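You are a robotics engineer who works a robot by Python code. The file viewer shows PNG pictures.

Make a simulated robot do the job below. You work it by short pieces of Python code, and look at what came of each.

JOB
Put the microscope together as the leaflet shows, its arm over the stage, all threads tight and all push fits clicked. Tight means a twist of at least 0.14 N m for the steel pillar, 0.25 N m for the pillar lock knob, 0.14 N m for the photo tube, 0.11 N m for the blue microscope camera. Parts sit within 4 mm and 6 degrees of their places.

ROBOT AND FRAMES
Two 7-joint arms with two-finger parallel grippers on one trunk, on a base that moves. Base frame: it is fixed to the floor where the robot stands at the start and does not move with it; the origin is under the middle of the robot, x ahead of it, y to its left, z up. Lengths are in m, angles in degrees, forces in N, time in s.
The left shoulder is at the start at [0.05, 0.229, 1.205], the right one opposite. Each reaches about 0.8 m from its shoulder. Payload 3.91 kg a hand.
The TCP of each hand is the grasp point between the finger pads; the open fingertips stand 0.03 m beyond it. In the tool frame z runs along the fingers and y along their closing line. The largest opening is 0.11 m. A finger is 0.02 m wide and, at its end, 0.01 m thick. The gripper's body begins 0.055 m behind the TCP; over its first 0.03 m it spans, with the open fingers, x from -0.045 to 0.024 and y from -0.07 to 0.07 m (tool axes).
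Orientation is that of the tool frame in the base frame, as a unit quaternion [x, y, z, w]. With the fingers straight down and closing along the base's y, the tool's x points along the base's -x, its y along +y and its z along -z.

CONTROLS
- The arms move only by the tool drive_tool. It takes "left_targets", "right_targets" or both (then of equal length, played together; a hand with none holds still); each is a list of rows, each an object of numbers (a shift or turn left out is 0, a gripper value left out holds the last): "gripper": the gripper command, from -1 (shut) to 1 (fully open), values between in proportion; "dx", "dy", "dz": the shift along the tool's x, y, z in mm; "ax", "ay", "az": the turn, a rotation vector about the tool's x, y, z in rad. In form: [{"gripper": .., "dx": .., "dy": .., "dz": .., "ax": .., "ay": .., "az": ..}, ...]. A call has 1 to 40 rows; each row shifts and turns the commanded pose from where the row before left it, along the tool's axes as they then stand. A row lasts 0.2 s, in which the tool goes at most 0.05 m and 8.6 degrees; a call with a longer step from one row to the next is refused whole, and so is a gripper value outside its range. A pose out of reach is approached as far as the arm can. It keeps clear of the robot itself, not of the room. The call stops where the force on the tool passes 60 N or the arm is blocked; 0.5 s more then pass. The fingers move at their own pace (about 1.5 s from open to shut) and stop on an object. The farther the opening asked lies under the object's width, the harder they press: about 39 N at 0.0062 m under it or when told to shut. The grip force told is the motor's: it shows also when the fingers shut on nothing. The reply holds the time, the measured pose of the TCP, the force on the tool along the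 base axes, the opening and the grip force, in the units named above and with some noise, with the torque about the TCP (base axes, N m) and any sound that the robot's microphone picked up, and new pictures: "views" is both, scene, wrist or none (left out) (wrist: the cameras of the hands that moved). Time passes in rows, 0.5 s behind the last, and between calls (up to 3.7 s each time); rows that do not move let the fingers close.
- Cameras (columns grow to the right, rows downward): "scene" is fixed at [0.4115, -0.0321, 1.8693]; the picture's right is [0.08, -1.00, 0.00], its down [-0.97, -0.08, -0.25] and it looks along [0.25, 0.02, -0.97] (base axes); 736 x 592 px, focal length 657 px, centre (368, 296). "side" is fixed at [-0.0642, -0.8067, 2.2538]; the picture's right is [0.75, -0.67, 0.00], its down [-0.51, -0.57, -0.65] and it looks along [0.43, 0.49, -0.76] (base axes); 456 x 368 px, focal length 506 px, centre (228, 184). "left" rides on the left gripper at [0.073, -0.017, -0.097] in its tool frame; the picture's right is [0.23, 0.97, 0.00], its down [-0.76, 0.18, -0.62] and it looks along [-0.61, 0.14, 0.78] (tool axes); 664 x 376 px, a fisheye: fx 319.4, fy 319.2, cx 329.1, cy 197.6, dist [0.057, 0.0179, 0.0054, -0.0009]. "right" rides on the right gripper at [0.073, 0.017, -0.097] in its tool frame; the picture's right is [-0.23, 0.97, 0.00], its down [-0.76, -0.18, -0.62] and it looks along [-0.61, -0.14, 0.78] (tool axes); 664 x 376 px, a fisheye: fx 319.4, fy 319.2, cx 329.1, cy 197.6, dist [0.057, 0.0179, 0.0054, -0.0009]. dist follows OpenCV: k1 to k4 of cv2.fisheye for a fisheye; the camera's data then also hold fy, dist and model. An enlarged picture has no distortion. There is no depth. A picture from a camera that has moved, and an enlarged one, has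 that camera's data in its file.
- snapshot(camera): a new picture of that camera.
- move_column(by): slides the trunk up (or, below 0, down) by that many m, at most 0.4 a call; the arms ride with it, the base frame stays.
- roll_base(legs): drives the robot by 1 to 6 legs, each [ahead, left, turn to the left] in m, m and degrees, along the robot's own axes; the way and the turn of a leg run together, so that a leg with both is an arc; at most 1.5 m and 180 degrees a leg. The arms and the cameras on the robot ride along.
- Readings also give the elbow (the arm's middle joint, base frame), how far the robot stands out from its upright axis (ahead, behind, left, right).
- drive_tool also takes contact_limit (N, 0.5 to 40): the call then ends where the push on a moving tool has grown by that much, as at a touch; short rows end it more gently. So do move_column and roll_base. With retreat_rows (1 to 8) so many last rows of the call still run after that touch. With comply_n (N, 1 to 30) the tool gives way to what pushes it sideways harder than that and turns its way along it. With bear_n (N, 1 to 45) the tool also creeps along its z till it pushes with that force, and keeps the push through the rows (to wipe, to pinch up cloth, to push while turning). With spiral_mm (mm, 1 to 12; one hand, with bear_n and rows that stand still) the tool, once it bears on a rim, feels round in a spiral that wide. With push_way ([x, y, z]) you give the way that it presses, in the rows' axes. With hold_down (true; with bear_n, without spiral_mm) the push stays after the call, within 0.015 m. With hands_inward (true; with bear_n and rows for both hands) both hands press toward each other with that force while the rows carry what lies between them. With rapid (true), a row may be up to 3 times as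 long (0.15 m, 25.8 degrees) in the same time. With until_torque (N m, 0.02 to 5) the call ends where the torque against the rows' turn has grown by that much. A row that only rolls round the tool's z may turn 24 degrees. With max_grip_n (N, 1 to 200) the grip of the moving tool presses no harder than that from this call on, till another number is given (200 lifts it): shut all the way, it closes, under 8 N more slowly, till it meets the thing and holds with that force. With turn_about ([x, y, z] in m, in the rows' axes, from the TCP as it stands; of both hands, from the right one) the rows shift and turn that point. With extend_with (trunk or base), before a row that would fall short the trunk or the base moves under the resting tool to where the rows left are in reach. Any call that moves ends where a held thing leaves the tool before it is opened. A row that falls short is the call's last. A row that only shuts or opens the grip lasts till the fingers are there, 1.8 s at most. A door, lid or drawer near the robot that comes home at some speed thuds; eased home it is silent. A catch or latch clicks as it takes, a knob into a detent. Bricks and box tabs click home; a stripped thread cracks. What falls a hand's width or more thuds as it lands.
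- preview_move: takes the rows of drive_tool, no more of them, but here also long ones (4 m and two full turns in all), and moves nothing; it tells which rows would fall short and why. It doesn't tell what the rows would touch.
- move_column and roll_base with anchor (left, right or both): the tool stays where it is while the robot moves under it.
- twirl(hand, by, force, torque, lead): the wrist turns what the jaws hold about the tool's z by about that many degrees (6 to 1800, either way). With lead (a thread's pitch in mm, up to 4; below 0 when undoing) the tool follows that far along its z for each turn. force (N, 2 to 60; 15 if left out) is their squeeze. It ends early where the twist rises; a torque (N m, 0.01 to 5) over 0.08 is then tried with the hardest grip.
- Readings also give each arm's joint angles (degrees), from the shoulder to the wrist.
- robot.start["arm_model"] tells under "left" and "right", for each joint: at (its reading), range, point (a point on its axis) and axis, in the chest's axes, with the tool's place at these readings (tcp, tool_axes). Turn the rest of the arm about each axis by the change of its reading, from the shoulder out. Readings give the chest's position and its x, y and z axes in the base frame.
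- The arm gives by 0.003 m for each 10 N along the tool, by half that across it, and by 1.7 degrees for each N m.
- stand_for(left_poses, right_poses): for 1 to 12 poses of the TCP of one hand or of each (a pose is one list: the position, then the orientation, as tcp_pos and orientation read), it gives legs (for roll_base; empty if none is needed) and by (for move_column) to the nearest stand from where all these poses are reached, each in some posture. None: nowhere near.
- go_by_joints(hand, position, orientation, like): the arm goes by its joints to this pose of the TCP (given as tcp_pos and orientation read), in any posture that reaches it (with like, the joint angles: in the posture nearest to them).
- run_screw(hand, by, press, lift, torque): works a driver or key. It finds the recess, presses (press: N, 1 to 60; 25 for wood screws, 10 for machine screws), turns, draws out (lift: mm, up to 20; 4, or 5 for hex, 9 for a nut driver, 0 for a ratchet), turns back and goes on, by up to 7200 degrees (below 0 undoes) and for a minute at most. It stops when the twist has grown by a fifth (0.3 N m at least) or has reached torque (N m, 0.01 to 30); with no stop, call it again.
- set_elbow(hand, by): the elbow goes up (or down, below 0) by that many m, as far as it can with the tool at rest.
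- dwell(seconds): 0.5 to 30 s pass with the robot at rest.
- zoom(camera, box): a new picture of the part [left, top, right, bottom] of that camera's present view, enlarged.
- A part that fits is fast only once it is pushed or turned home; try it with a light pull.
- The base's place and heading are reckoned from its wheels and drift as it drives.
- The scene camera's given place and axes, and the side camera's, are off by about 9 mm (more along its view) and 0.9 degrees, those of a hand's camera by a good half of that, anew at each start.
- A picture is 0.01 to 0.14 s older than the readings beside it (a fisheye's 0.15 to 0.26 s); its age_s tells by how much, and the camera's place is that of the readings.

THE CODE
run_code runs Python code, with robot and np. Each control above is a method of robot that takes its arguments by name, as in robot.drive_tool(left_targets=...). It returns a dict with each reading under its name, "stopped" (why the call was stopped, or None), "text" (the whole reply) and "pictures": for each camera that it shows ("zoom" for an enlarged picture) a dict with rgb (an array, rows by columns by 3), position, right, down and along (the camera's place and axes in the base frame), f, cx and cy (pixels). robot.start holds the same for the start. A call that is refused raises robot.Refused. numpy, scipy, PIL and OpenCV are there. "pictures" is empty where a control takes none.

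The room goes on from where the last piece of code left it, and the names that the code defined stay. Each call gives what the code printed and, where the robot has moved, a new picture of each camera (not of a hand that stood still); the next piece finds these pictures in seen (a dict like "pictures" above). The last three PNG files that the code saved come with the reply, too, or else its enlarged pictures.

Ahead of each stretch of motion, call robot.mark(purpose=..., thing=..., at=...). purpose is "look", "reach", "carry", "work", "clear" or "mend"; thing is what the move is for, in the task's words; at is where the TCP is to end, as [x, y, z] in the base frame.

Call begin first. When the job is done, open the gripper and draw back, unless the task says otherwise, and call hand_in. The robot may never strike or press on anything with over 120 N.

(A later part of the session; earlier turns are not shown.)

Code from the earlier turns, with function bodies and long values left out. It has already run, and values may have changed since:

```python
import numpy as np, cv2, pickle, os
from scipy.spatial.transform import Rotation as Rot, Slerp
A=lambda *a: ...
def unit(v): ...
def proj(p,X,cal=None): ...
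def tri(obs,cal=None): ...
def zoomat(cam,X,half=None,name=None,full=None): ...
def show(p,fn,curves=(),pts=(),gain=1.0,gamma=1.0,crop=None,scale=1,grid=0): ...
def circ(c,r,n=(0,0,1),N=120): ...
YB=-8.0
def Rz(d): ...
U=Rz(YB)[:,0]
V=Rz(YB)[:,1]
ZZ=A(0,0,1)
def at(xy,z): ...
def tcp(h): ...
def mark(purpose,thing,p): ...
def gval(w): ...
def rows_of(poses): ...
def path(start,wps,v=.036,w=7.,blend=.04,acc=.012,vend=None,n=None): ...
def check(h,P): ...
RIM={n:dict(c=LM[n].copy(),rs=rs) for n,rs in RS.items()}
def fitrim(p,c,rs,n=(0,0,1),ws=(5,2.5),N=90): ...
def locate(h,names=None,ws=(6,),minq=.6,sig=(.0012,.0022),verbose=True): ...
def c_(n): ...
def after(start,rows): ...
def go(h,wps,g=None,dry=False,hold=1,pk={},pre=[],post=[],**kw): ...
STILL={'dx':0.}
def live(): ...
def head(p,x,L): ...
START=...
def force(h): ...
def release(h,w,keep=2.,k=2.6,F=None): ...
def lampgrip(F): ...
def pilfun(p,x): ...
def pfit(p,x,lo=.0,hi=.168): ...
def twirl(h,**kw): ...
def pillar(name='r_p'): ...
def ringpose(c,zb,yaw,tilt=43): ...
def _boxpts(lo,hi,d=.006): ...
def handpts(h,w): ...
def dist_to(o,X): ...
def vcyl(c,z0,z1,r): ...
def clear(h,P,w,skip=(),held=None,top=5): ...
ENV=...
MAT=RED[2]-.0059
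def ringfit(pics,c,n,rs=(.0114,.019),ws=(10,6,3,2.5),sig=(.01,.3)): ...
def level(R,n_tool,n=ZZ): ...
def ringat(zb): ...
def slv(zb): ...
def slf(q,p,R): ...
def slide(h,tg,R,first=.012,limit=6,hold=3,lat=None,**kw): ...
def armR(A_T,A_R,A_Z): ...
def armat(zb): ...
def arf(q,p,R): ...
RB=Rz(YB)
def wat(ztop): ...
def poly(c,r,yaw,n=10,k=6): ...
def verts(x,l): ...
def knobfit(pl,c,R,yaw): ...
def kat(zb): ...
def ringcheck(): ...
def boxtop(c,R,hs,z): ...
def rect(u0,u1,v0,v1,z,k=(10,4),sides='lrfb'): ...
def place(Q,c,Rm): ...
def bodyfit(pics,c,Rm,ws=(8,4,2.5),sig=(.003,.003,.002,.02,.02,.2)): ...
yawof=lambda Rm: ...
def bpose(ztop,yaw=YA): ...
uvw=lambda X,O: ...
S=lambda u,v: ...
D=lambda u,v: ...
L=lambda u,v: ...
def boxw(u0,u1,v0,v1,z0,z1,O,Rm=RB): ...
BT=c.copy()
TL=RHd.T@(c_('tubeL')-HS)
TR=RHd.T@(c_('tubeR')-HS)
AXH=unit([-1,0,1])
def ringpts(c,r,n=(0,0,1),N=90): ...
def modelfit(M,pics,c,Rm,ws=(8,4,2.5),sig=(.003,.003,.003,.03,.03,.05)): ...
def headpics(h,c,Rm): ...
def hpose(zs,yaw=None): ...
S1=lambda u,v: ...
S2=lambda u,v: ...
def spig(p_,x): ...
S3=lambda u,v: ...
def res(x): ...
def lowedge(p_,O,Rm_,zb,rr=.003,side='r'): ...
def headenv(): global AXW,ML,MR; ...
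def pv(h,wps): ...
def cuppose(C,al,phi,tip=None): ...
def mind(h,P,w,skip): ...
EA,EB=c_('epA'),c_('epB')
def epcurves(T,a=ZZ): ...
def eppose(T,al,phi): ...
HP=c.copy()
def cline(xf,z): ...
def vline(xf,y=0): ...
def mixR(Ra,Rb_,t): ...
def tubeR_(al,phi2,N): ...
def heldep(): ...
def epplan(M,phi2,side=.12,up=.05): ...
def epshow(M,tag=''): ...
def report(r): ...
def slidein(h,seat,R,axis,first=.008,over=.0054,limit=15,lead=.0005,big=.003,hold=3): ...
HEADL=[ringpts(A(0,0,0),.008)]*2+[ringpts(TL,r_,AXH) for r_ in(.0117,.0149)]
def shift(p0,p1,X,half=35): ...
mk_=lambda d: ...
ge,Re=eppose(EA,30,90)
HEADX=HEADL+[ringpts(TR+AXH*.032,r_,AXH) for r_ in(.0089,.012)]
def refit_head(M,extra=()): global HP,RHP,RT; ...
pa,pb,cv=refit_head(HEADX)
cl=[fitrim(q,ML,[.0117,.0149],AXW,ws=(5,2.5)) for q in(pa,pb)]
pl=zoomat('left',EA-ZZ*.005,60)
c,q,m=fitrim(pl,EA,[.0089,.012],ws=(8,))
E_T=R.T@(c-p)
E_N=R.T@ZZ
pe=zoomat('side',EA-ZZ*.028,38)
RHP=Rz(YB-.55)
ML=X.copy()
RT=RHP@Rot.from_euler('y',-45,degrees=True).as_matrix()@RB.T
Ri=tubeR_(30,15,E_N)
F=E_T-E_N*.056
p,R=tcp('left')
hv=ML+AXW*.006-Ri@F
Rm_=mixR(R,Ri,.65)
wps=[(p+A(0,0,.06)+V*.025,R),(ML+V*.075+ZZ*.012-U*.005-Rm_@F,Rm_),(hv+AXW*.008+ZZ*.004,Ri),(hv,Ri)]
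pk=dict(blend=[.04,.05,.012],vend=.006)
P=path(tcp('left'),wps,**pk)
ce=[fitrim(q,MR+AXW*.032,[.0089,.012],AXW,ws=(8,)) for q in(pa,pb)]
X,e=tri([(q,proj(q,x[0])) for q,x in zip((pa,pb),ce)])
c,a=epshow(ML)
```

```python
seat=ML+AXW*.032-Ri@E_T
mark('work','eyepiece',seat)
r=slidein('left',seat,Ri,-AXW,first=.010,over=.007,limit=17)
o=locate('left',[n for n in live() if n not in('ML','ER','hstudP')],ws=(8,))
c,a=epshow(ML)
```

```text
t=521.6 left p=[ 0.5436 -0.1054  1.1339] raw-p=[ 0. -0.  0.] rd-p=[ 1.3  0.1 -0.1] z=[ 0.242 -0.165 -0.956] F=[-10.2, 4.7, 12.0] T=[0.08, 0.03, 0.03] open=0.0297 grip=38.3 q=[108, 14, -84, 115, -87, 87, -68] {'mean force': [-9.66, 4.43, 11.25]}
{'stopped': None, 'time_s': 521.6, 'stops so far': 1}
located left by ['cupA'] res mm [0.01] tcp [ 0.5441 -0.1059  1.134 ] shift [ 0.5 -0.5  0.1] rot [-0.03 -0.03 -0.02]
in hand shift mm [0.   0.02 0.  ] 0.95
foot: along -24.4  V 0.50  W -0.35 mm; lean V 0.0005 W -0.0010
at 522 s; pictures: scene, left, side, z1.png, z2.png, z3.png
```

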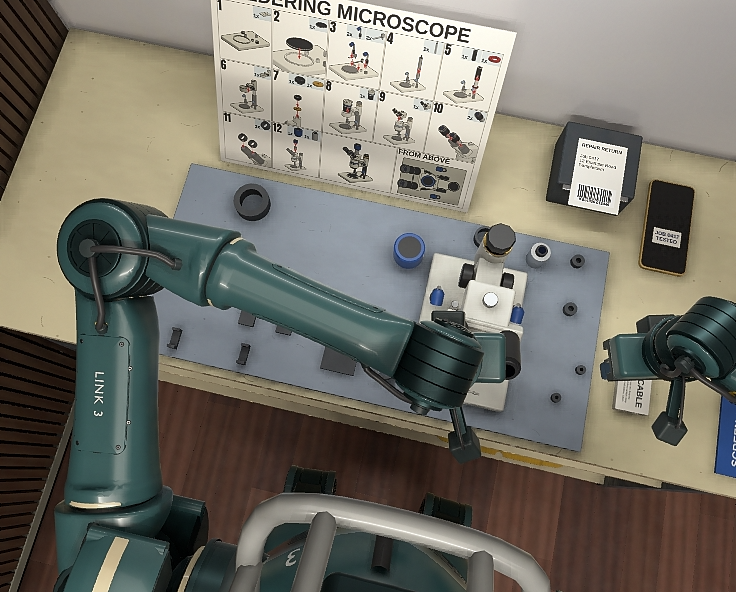

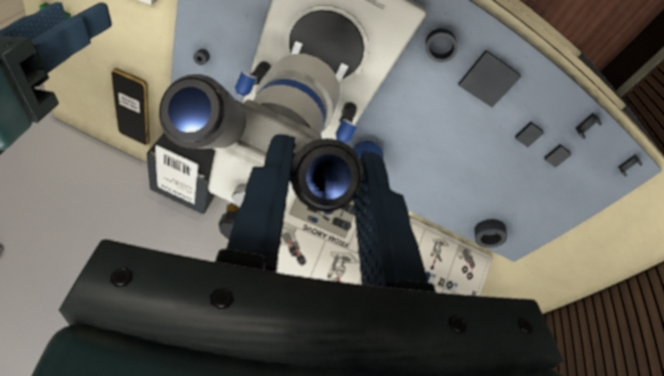

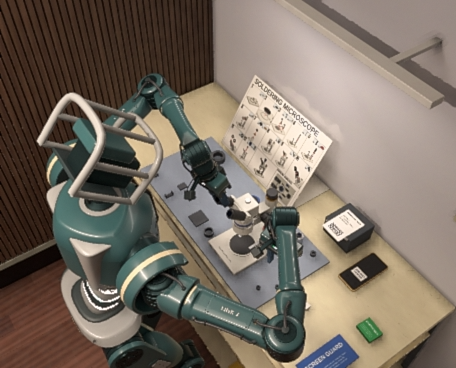

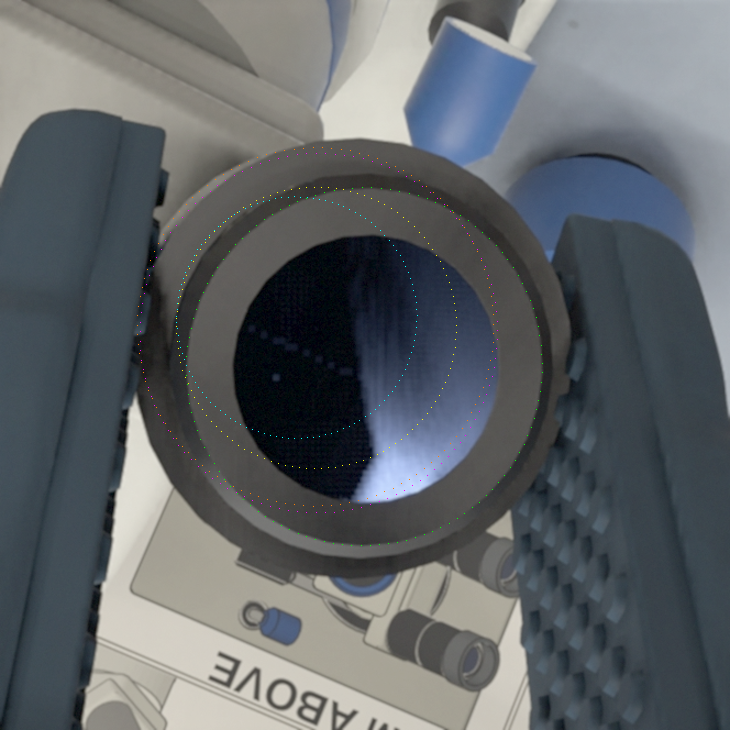

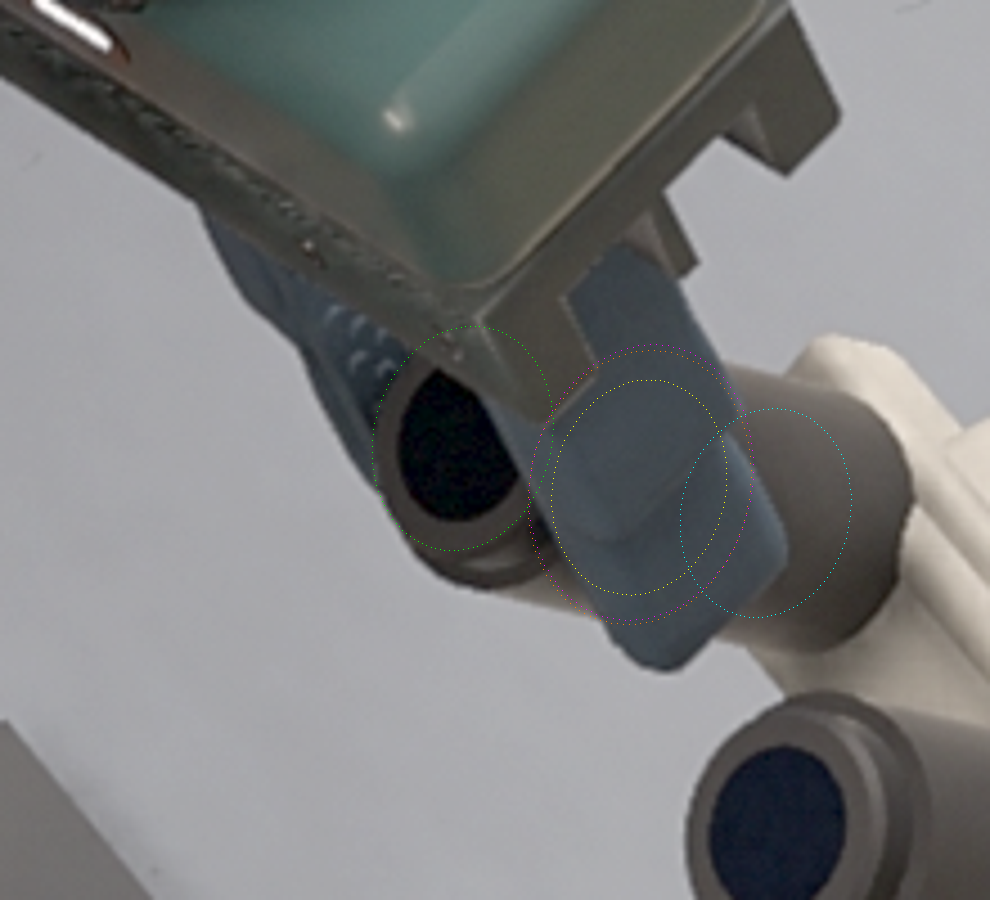

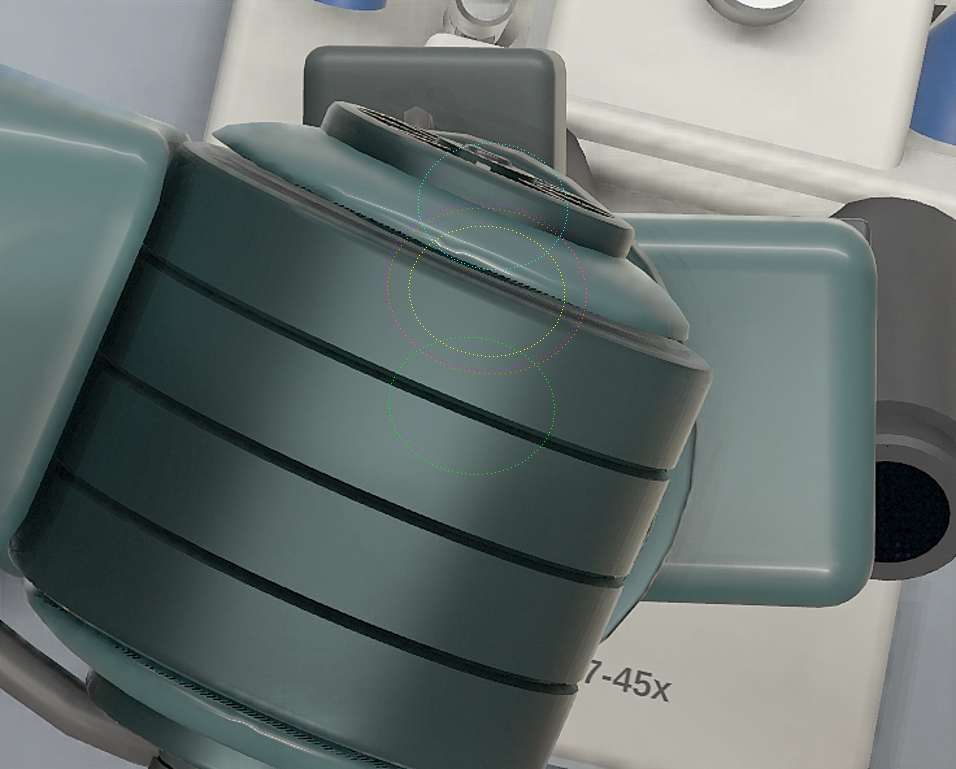

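```python
def release2(h,w,keep=2.5,k=2.1):
    p,R=tcp(h); f=R.T@force(h); n=np.linalg.norm(f); d=f*max(0,1-keep/n)/k
    START[h]=(p-R@(d+f/n*keep/k)/1000,R)
    return [dict(dx=d[0],dy=d[1],dz=d[2]),dict(gripper=gval(w))],p,R
ENV['epL']=('cyl',ML,ML+AXW*.032,.0155)
CA=c_('cupA'); gc,Rc_=cuppose(CA,30,88,tip=.0063); hv=gc-Rc_[:,2]*.024
pre,p,R=release2('left',.044); print(pre)
wps=[(p-R[:,2]*.047,R),(p-R[:,2]*.040+V*.09+U*.015,mixR(R,Rc_,.35)),(hv-Rc_[:,2]*.13+V*.015,Rc_),(hv,Rc_)]
pk=dict(blend=[.015,.05,.05],vend=.008,w=8)
P=path(after(START['left'],pre),wps,**pk); print(len(P),clear('left',P,.046,top=10)); print(check('left',P), robot.preview_move(left_targets=rows_of(P+[(gc,Rc_)]))['text'][:200]); print(clear('left',[P[-1],(gc,Rc_)],.048,top=6))
```

```text
[{'dx': np.float64(2.5658904747472513), 'dy': np.float64(1.049113076499359), 'dz': np.float64(-5.522274659009253)}, {'gripper': -0.20000000000000007}]
21 clear: epL 7 (finger@1.5), tubeL 8 (finger@0), epR 10 (finger@0), cupA 13 (finger@20), tubeR 15 (finger@0), mat 21 (finger@20), head 23 (finger@0), headP 32 (finger@0), base 36 (finger@20), chest 40 (camera@3)
model: margin 17 err 0.0 elbow z>=1.09 q=[  61.   46.  -83.  120. -103.   60.  -23.] every row is in reach
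clear: mat 0 (finger@1), cupA 7 (finger@1), base 22 (finger@1), headP 49 (camera@0), armR 50 (camera@1), bodyP 52 (camera@1)
at 522 s; pictures: scene, side
```

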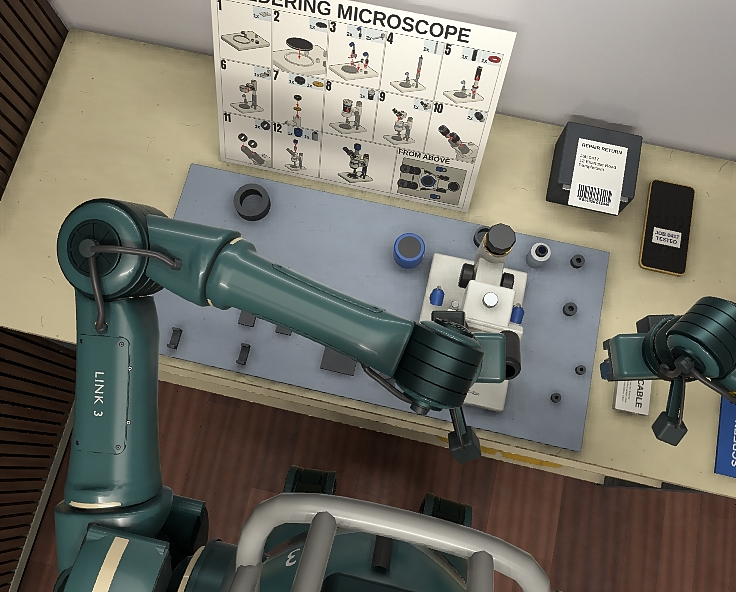

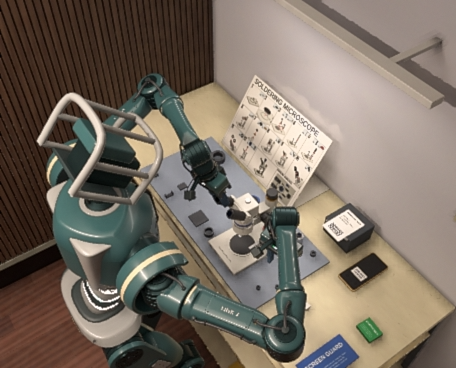

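```python
mark('reach','eyecup',gc)
r=go('left',wps,g=[(.5,.049)],pre=pre,hold=4,pk=pk); report(r)
o=locate('left',[n for n in live() if n not in('MR','ML','hstudP','ER')],ws=(8,))
pl=zoomat('left',CA-ZZ*.005,60); show(pl,'z1.png',[circ(CA,.017),circ(CA,.01325),circ(at(CA,MAT),.01325),circ(at(CA,MAT),.017)],gamma=.5,scale=1.3)
RIM['ML']['gone']=True
def tritop(X0,rs,n,pics):
    ce=[fitrim(q,X0,rs,n,ws=(8,)) for q in pics]; X,e=tri([(q,proj(q,x[0])) for q,x in zip(pics,ce)]); return X,np.round(e,2),[round(x[1],2) for x in ce]
def remeasure(L=True,Rr=True):
    global EL,ER,HP
    pa=zoomat('scene',HP-U*.05,62,'hp_s'); pb=zoomat('side',HP-U*.05,38,'hp_d')
    X,e,q=tritop(HP,[.008],ZZ,(pa,pb)); print('stud',uvw(X,BT),e,q); HP=X; RIM['hstudP']['c']=X.copy()
    if L: EL,e,q=tritop(globals().get('EL',ML+AXW*.032),[.0089,.012],AXW,(pa,pb)); print('EL',uvw(EL,HP),e,q); RIM['EL']=dict(c=EL.copy(),rs=[.0089,.012],n=AXW.copy())
    if Rr: ER,e,q=tritop(c_('ER'),[.0089,.012],AXW,(pa,pb)); print('ER',uvw(ER,HP),e,q); RIM['ER']['c']=ER.copy()
    return pa,pb
pa,pb=remeasure(); d=EL-ER; print('apart',np.linalg.norm(d),'yaw',np.degrees(np.arctan2(-d[0],d[1]))-YB, 'expected',(TL+AXH*.032)*1000)
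cv=[circ(EL,.012,AXW),circ(ER,.012,AXW),circ(HP,.008)]
show(pa,'z2.png',cv,scale=1.4,gamma=.6); show(pb,'z3.png',cv,crop=(108,74,348,294),scale=4,gamma=.6)
```

```text
t=527.1 left p=[ 0.5629 -0.0099  0.9133] raw-p=[-1.8  0.1  0.4] rd-p=[-1.4  0.2 -1.3] z=[-0.087 -0.491 -0.867] F=[-0.6, -0.4, 0.5] T=[-0.02, 0.01, 0.0] open=0.0487 grip=0.1 q=[73, 46, -96, 120, -100, 52, -20] {'mean force': [-0.1, 0.41, -0.07]}
{'stopped': None, 'time_s': 527.1, 'stops so far': 1}
located left by ['cupA'] res mm [0.01] tcp [ 0.5623 -0.01    0.9136] shift [ 1.2 -0.3 -0.1] rot [-0.01 -0.03  0.  ]
stud [14.7 -0.9 52. ] [0.08 0.08] [np.float64(1.0), np.float64(0.93)]
EL [-84.5  32.7  27.7] [0.04 0.04] [np.float64(0.87), np.float64(0.87)]
ER [-86.  -28.9  27.6] [0.02 0.02] [np.float64(0.91), np.float64(0.83)]
apart 0.061653290542710015 yaw -1.4527644275970655 expected [-84.661   31.0958  27.5546]
at 527 s; pictures: scene, left, side, z1.png, z2.png, z3.png
```

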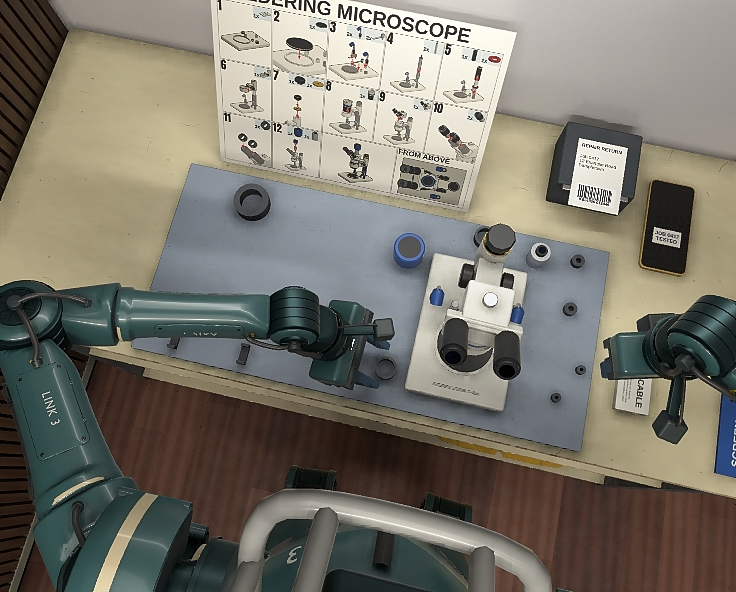

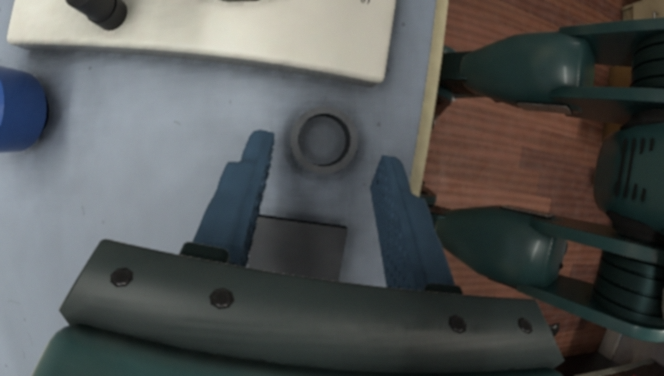

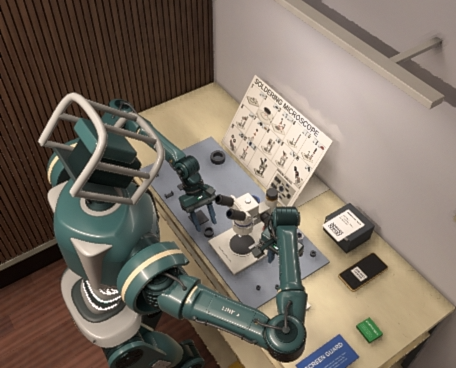

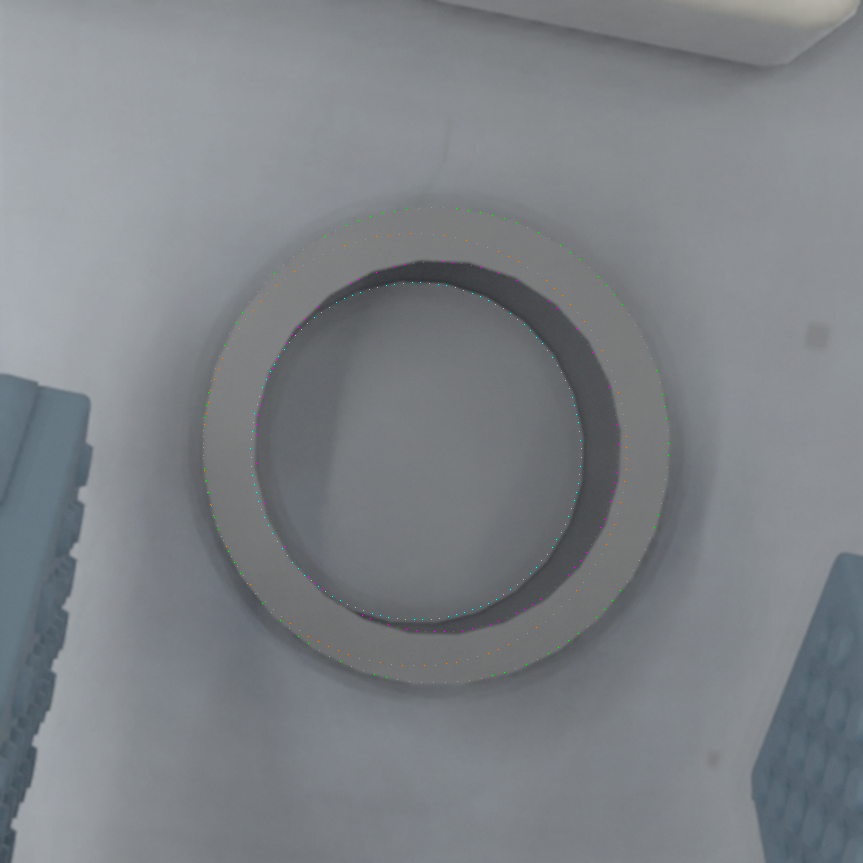

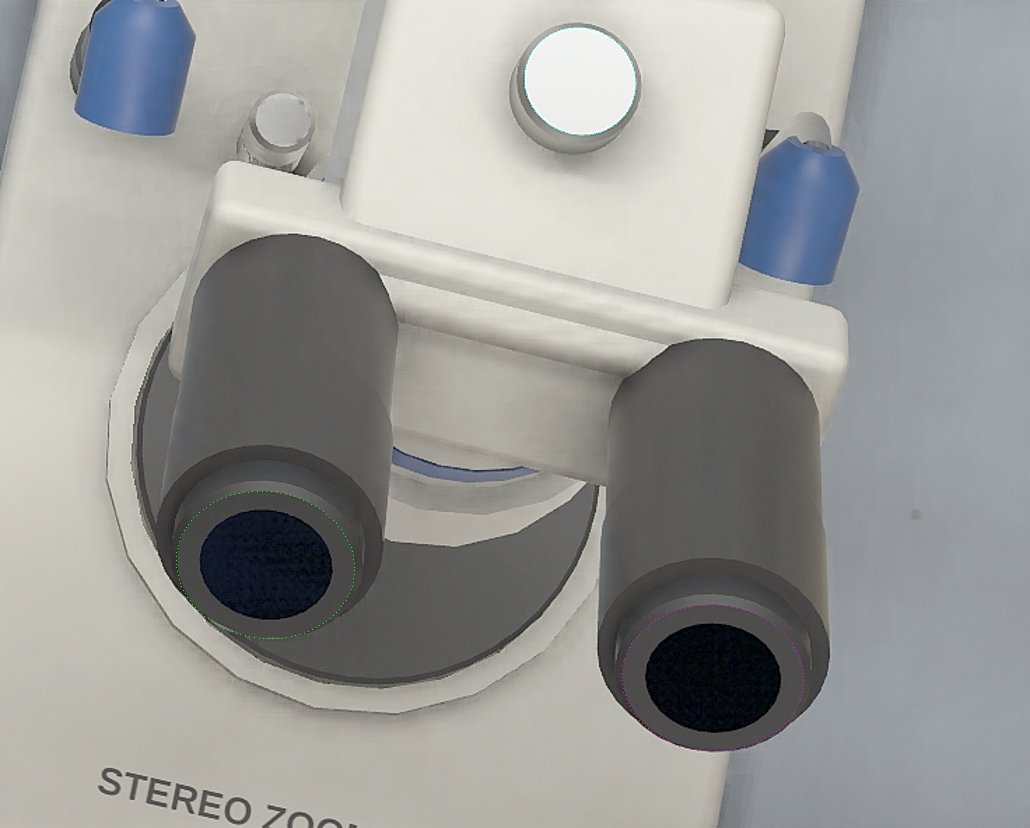

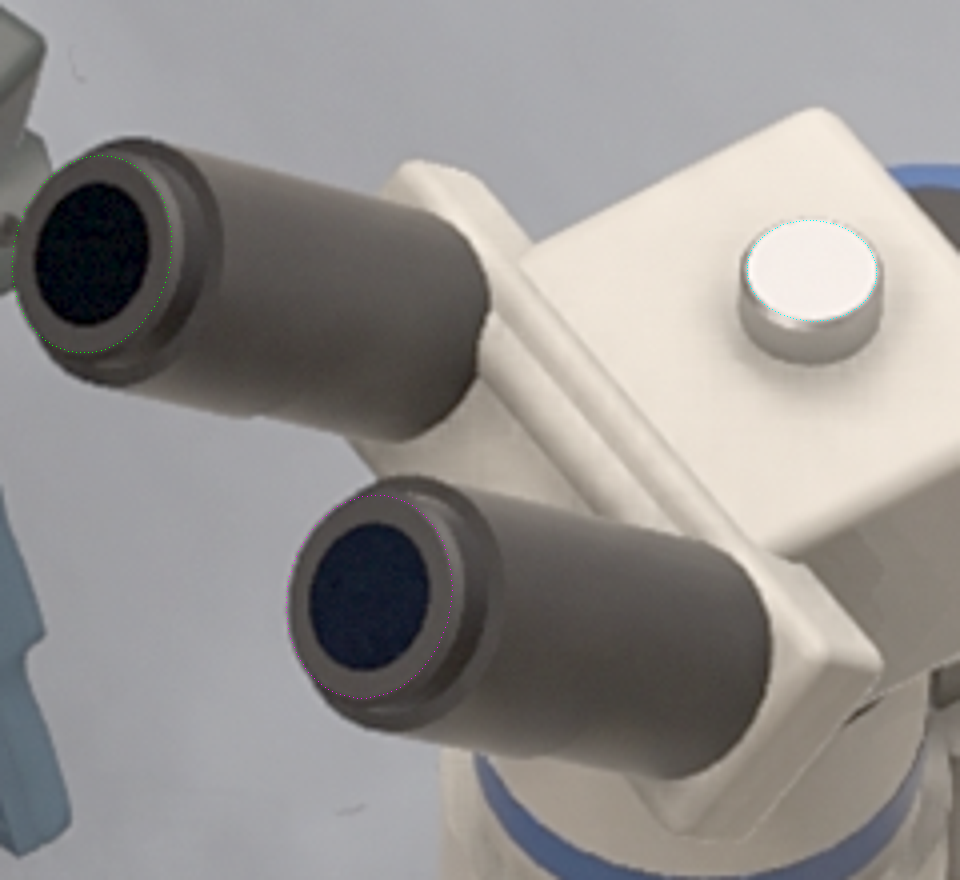

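```python
RHP=Rz(YB-1.35); headenv(); RT=RHP@Rot.from_euler('y',-45,degrees=True).as_matrix()@RB.T
for n_ in('EL','ER'): RIM[n_]['n']=AXW.copy()
ENV['epL']=('cyl',EL-AXW*.032,EL,.0155); ENV['epR']=('cyl',ER-AXW*.032,ER,.0155)
r=go('left',[(gc,Rc_)],g=.044,hold=1,pk=dict(v=.012,acc=.004),post=[dict(gripper=gval(.026)),STILL,STILL,STILL])
CUP=[ringpts(A(0,0,0),.01325),ringpts(A(0,0,0),.017),ringpts(A(0,0,-.016),.01325)]
p,R=tcp('left'); pl=zoomat('left',CA-ZZ*.005,62)
c,Rm,m,k,cv=modelfit(CUP,[pl],CA,np.eye(3),ws=(16,8,4,2.5),sig=(.003,.003,.002,.03,.03,.001)); print('cup',(c-CA)*1000,Rm[:,2],m,k)
C_T=R.T@(c-p); C_N=R.T@Rm[:,2]; print(C_T,C_N,R.T@ZZ)
show(pl,'z1.png',[cv],gamma=.5,scale=1.3)
```

```text
t=529.5 left p=[ 0.5613 -0.0218  0.8922] raw-p=[ 0.3 -0.4 -1. ] rd-p=[-0.6 -1.  -0.2] z=[-0.084 -0.499 -0.862] F=[-0.4, 0.6, 0.0] T=[-0.04, 0.01, 0.02] open=0.0317 grip=38.1 q=[70, 43, -97, 118, -103, 50, -19] {'mean force': [0.1, -0.07, -0.09]}
cup [0.22   0.4671 0.79  ] [-0.0282  0.0004  0.9996] 0.57 250
[0.0034 0.0001 0.0197] [ 0.51    0.0265 -0.8598] [ 0.5064 -0.0014 -0.8623]
at 530 s; pictures: scene, left, side, z1.png
```

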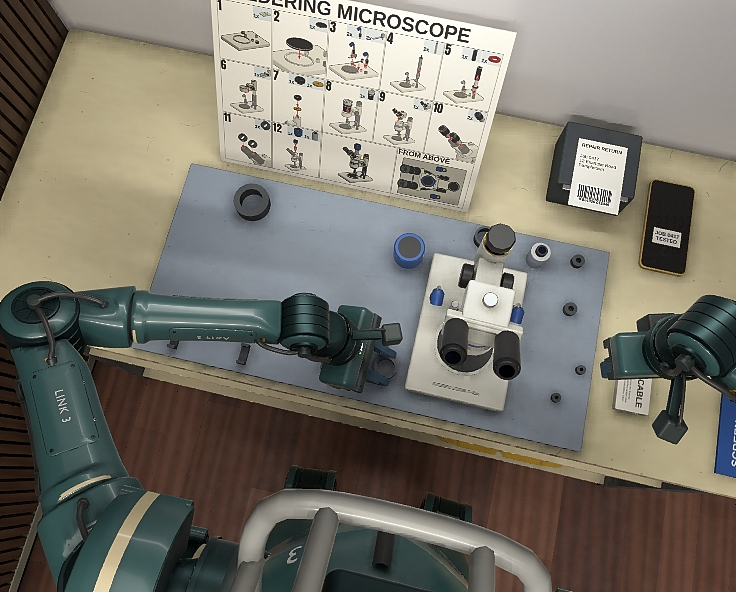

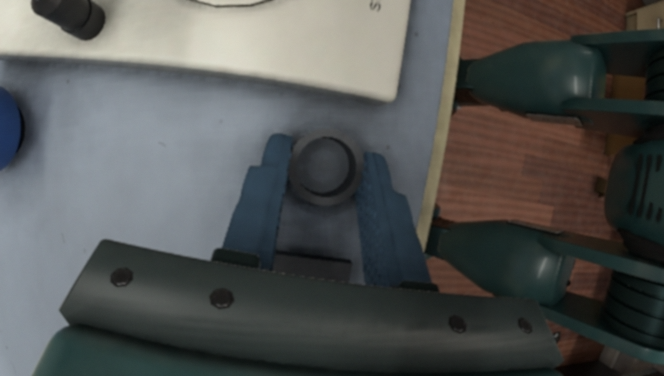

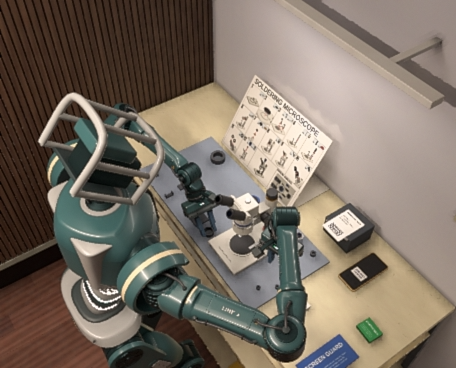

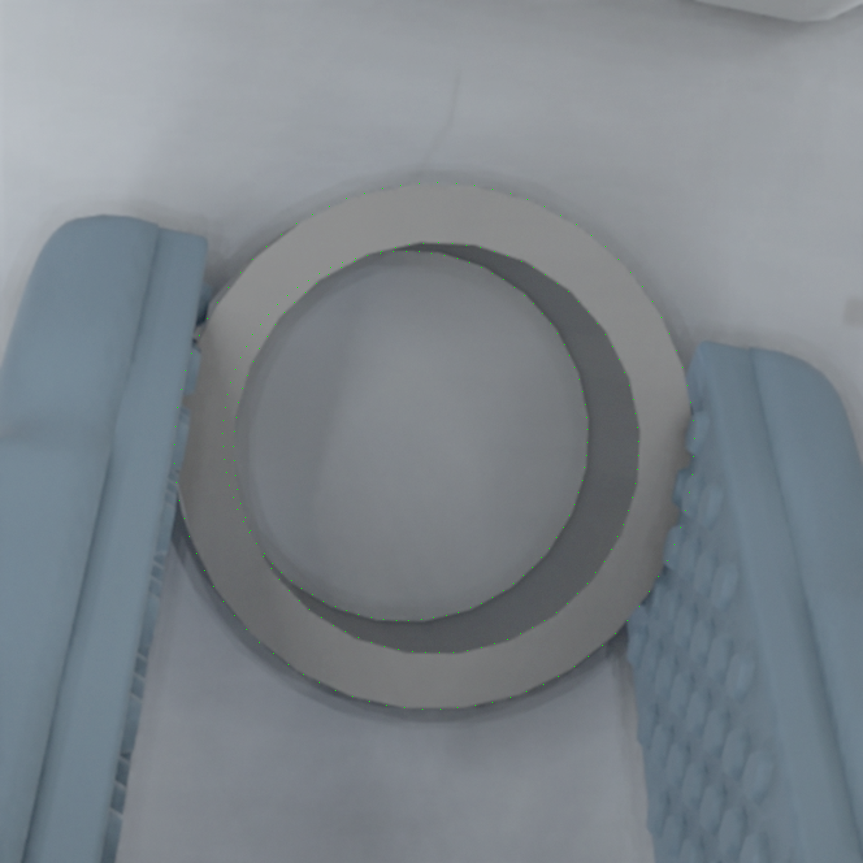

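```python
RIM['cupA']['gone']=True; ENV.pop('cupA',None)
def heldcup(): return np.concatenate([circ(C_T-C_N*d,.017,C_N,24) for d in(0,.016)])
Ri=tubeR_(30,12,C_N); F=C_T-C_N*.016; p,R=tcp('left'); hv=EL+AXW*.006-Ri@F; Rm_=mixR(R,Ri,.6)
wps=[(p+A(0,0,.07)+V*.03,R),(EL+V*.075+ZZ*.008+U*.012-Rm_@F,Rm_),(hv+AXW*.006+ZZ*.004,Ri),(hv,Ri)]
pk=dict(blend=[.04,.05,.012],vend=.006)
P=path(tcp('left'),wps,**pk); print(len(P),clear('left',P,.032,held=heldcup(),top=9,skip=('mat',))); print('  ',check('left',P),robot.preview_move(left_targets=rows_of(P))['text'][:200])
print(clear('left',[(hv-AXW*.012,Ri)],.046,top=5))
```

```text
21 clear: epL 6 (finger@20), base 17 (held@0), epR 23 (finger@20), chest 27 (camera@18), tubeL 38 (finger@14), strip 41 (camera@18), tubeR 45 (finger@20), headP 46 (camera@2.5), armR 51 (camera@0)
   model: margin 18 err 0.0 elbow z>=1.09 q=[125.  13. -92. 115. -72.  79. -70.] every row is in reach
clear: epL 7 (finger@0), epR 12 (finger@0), tubeL 28 (finger@0), tubeR 31 (finger@0), chest 38 (camera@0)
at 530 s; pictures: scene, side
```

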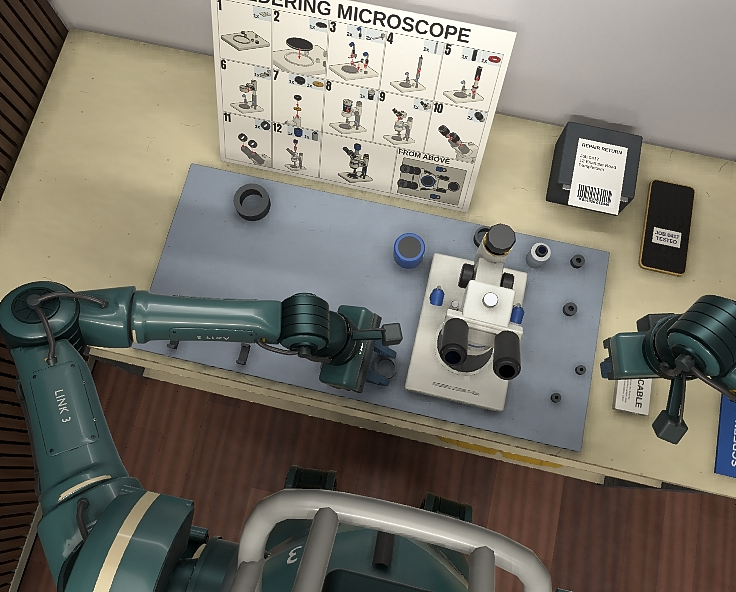

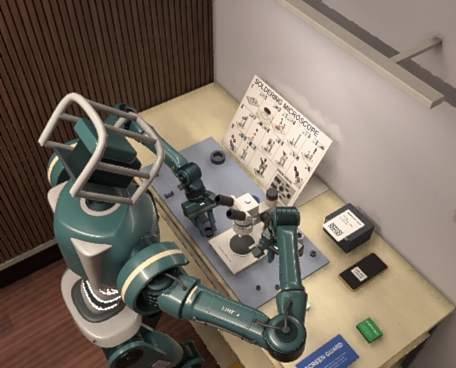

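```python
mark('carry','eyecup',hv-AXW*.012)
r=go('left',wps,hold=4,pk=pk)
def frame_of(n):
    n=unit(n); a=unit(np.cross(V,n)); return np.c_[a,np.cross(n,a),n]
def cupshow(h,E,names):
    o=locate(h,names,ws=(8,))
    p,R=tcp(h); T=p+R@C_T; pl=zoomat(h,T-R@C_N*.008,66)
    c,Rm,m,k,cv=modelfit(CUP,[pl],T,frame_of(R@C_N),ws=(8,4,2.5),sig=(.002,.002,.002,.03,.03,.03)); a=Rm[:,2]
    print('in hand',R.T@(c-p),R.T@a,m,k)
    e,q,m=fitrim(pl,E,[.0089],AXW,ws=(8,)); print('lens seen at',uvw(e,E),round(q,2))
    Vh=RHP[:,1]; Wh=np.cross(AXW,Vh)
    for nm,E_ in(('stored',E),('seen',e)):
        d=c-a*.016-E_; print(nm,'foot: along %.1f  V %.2f  W %.2f mm; lean V %.4f W %.4f'%(d@AXW*1000,d@Vh*1000,d@Wh*1000,a@Vh,a@Wh))
    pd=zoomat('side',E+AXW*.01,38,'e_d'); cvs=[cv,circ(E,.0089,AXW),circ(E,.012,AXW),circ(c-a*.016,.017,a)]
    show(pl,'z1.png',cvs,gamma=.5,scale=1.3); show(pd,'z2.png',cvs,gamma=.6,crop=(138,104,318,264),scale=5)
    return c,a,e
c,a,e=cupshow('left',EL,[n for n in live() if n!='EL'])
```

```text
t=534.4 left p=[ 0.5213 -0.1023  1.1606] raw-p=[-0.9 -0.1 -0.4] rd-p=[ 0.3 -1.4 -1.4] z=[ 0.235 -0.126 -0.964] F=[-0.4, 0.3, -0.4] T=[-0.01, -0.03, 0.01] open=0.0317 grip=37.9 q=[112, 12, -80, 115, -80, 92, -67] {'mean force': [-0.02, -0.26, -0.01]}
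located left by ['ER'] res mm [0.01] tcp [ 0.5215 -0.1022  1.161 ] shift [1.  0.3 0.7] rot [-0.   -0.03  0.01]
in hand [0.0031 0.0001 0.02  ] [ 0.5137  0.0185 -0.8578] 0.64 256
lens seen at [-0.1  0.2 -0.1] 0.9
stored foot: along 5.8  V 0.17  W -0.27 mm; lean V -0.0048 W 0.0045
seen foot: along 5.8  V -0.03  W -0.40 mm; lean V -0.0048 W 0.0045
at 534 s; pictures: scene, left, side, z1.png, z2.png
```

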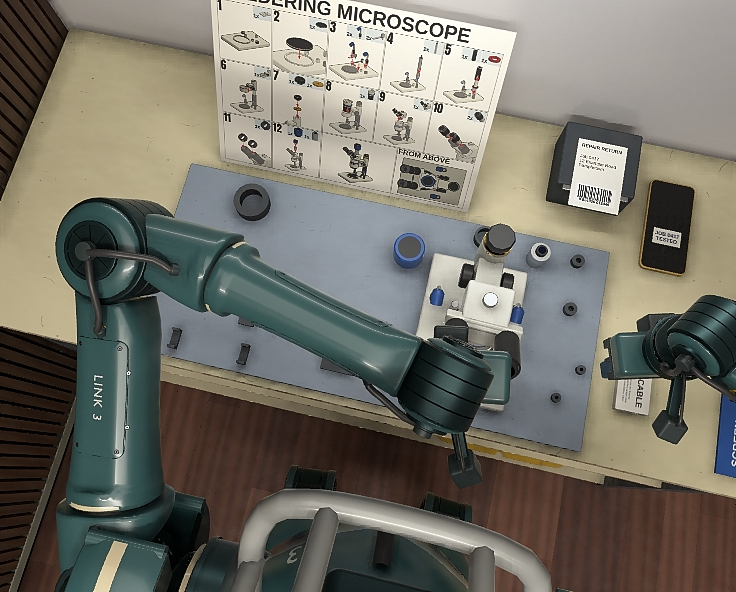

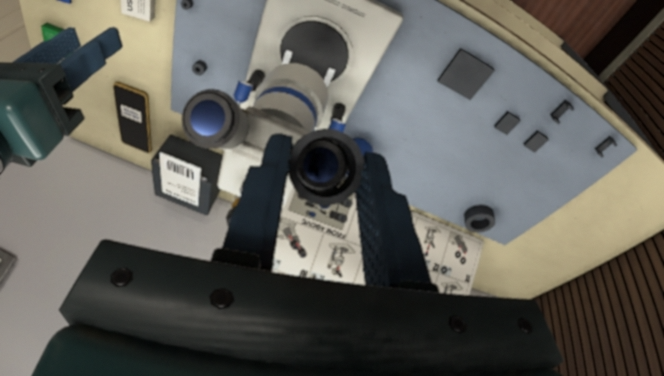

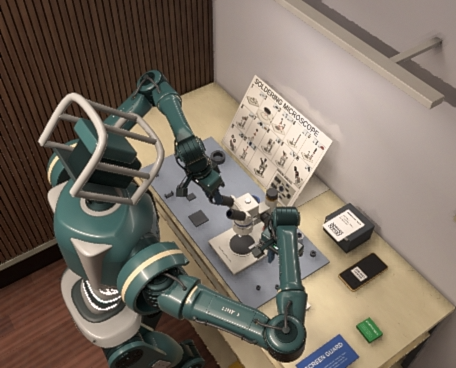

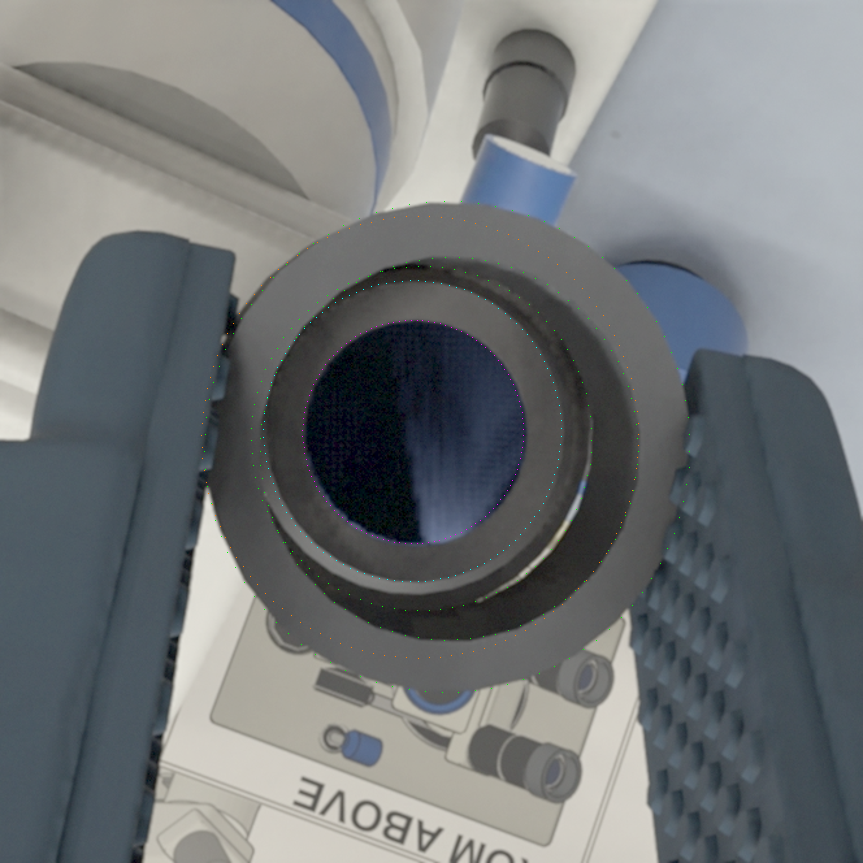

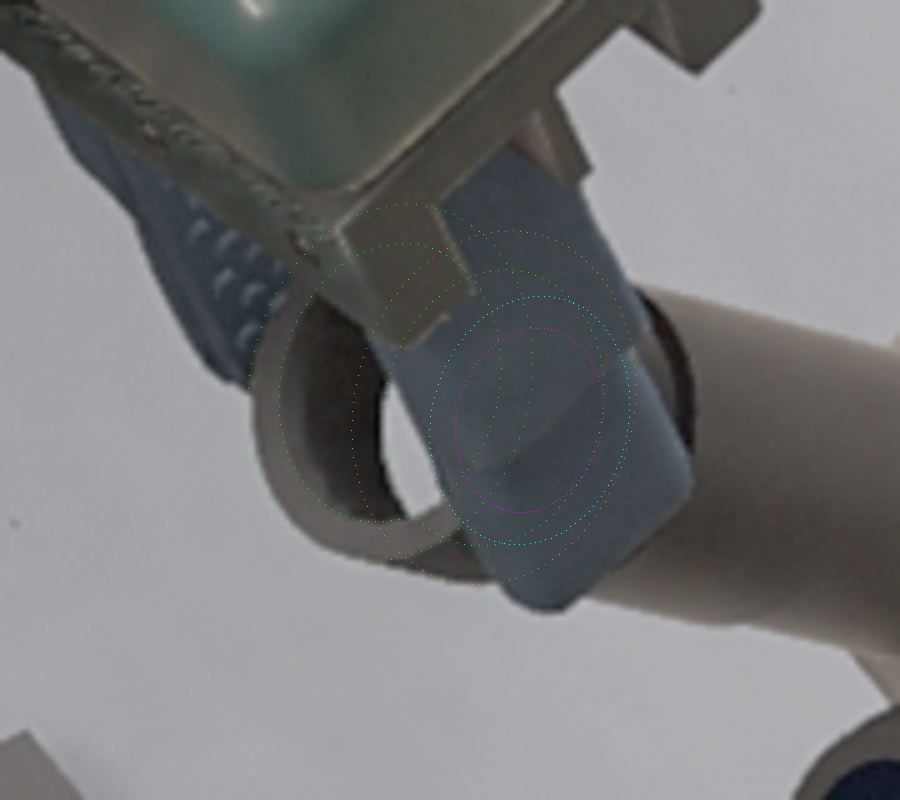

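```python
p,R=tcp('left'); C_T=R.T@(c-p); C_N=R.T@a; Ri=level(R,C_N,AXW)
seat=(EL+e)/2+AXW*.010-Ri@C_T
mark('work','eyecup',seat)
r=slidein('left',seat,Ri,-AXW,first=.008,over=.0062,limit=16,big=.002)
c,a,e=cupshow('left',EL,[n for n in live() if n not in('EL',)])
```

```text
STOP: None {'heard': 'snap'}
t=537.6 left p=[ 0.5294 -0.1034  1.1532] raw-p=[-0.  0.  0.] rd-p=[ 0.4  0.  -0.1] z=[ 0.23  -0.128 -0.965] F=[-8.2, 3.4, 10.2] T=[0.07, -0.04, 0.05] open=0.0317 grip=38.1 q=[110, 12, -82, 114, -82, 91, -69] {'mean force': [-8.46, 2.97, 11.45]}
{'stopped': None, 'time_s': 537.6, 'heard': 'snap', 'stops so far': 1}
located left by ['ER'] res mm [0.] tcp [ 0.5296 -0.1031  1.1532] shift [0.2 0.3 0. ] rot [ 0.01 -0.    0.01]
in hand [0.003  0.0001 0.0203] [ 0.534   0.0231 -0.8452] 0.73 246
lens seen at [0.2 0.5 0.1] 0.9
stored foot: along -5.6  V 0.53  W -0.70 mm; lean V -0.0016 W 0.0230
seen foot: along -5.6  V 0.08  W -0.49 mm; lean V -0.0016 W 0.0230
at 538 s; pictures: scene, left, side, z1.png, z2.png
```

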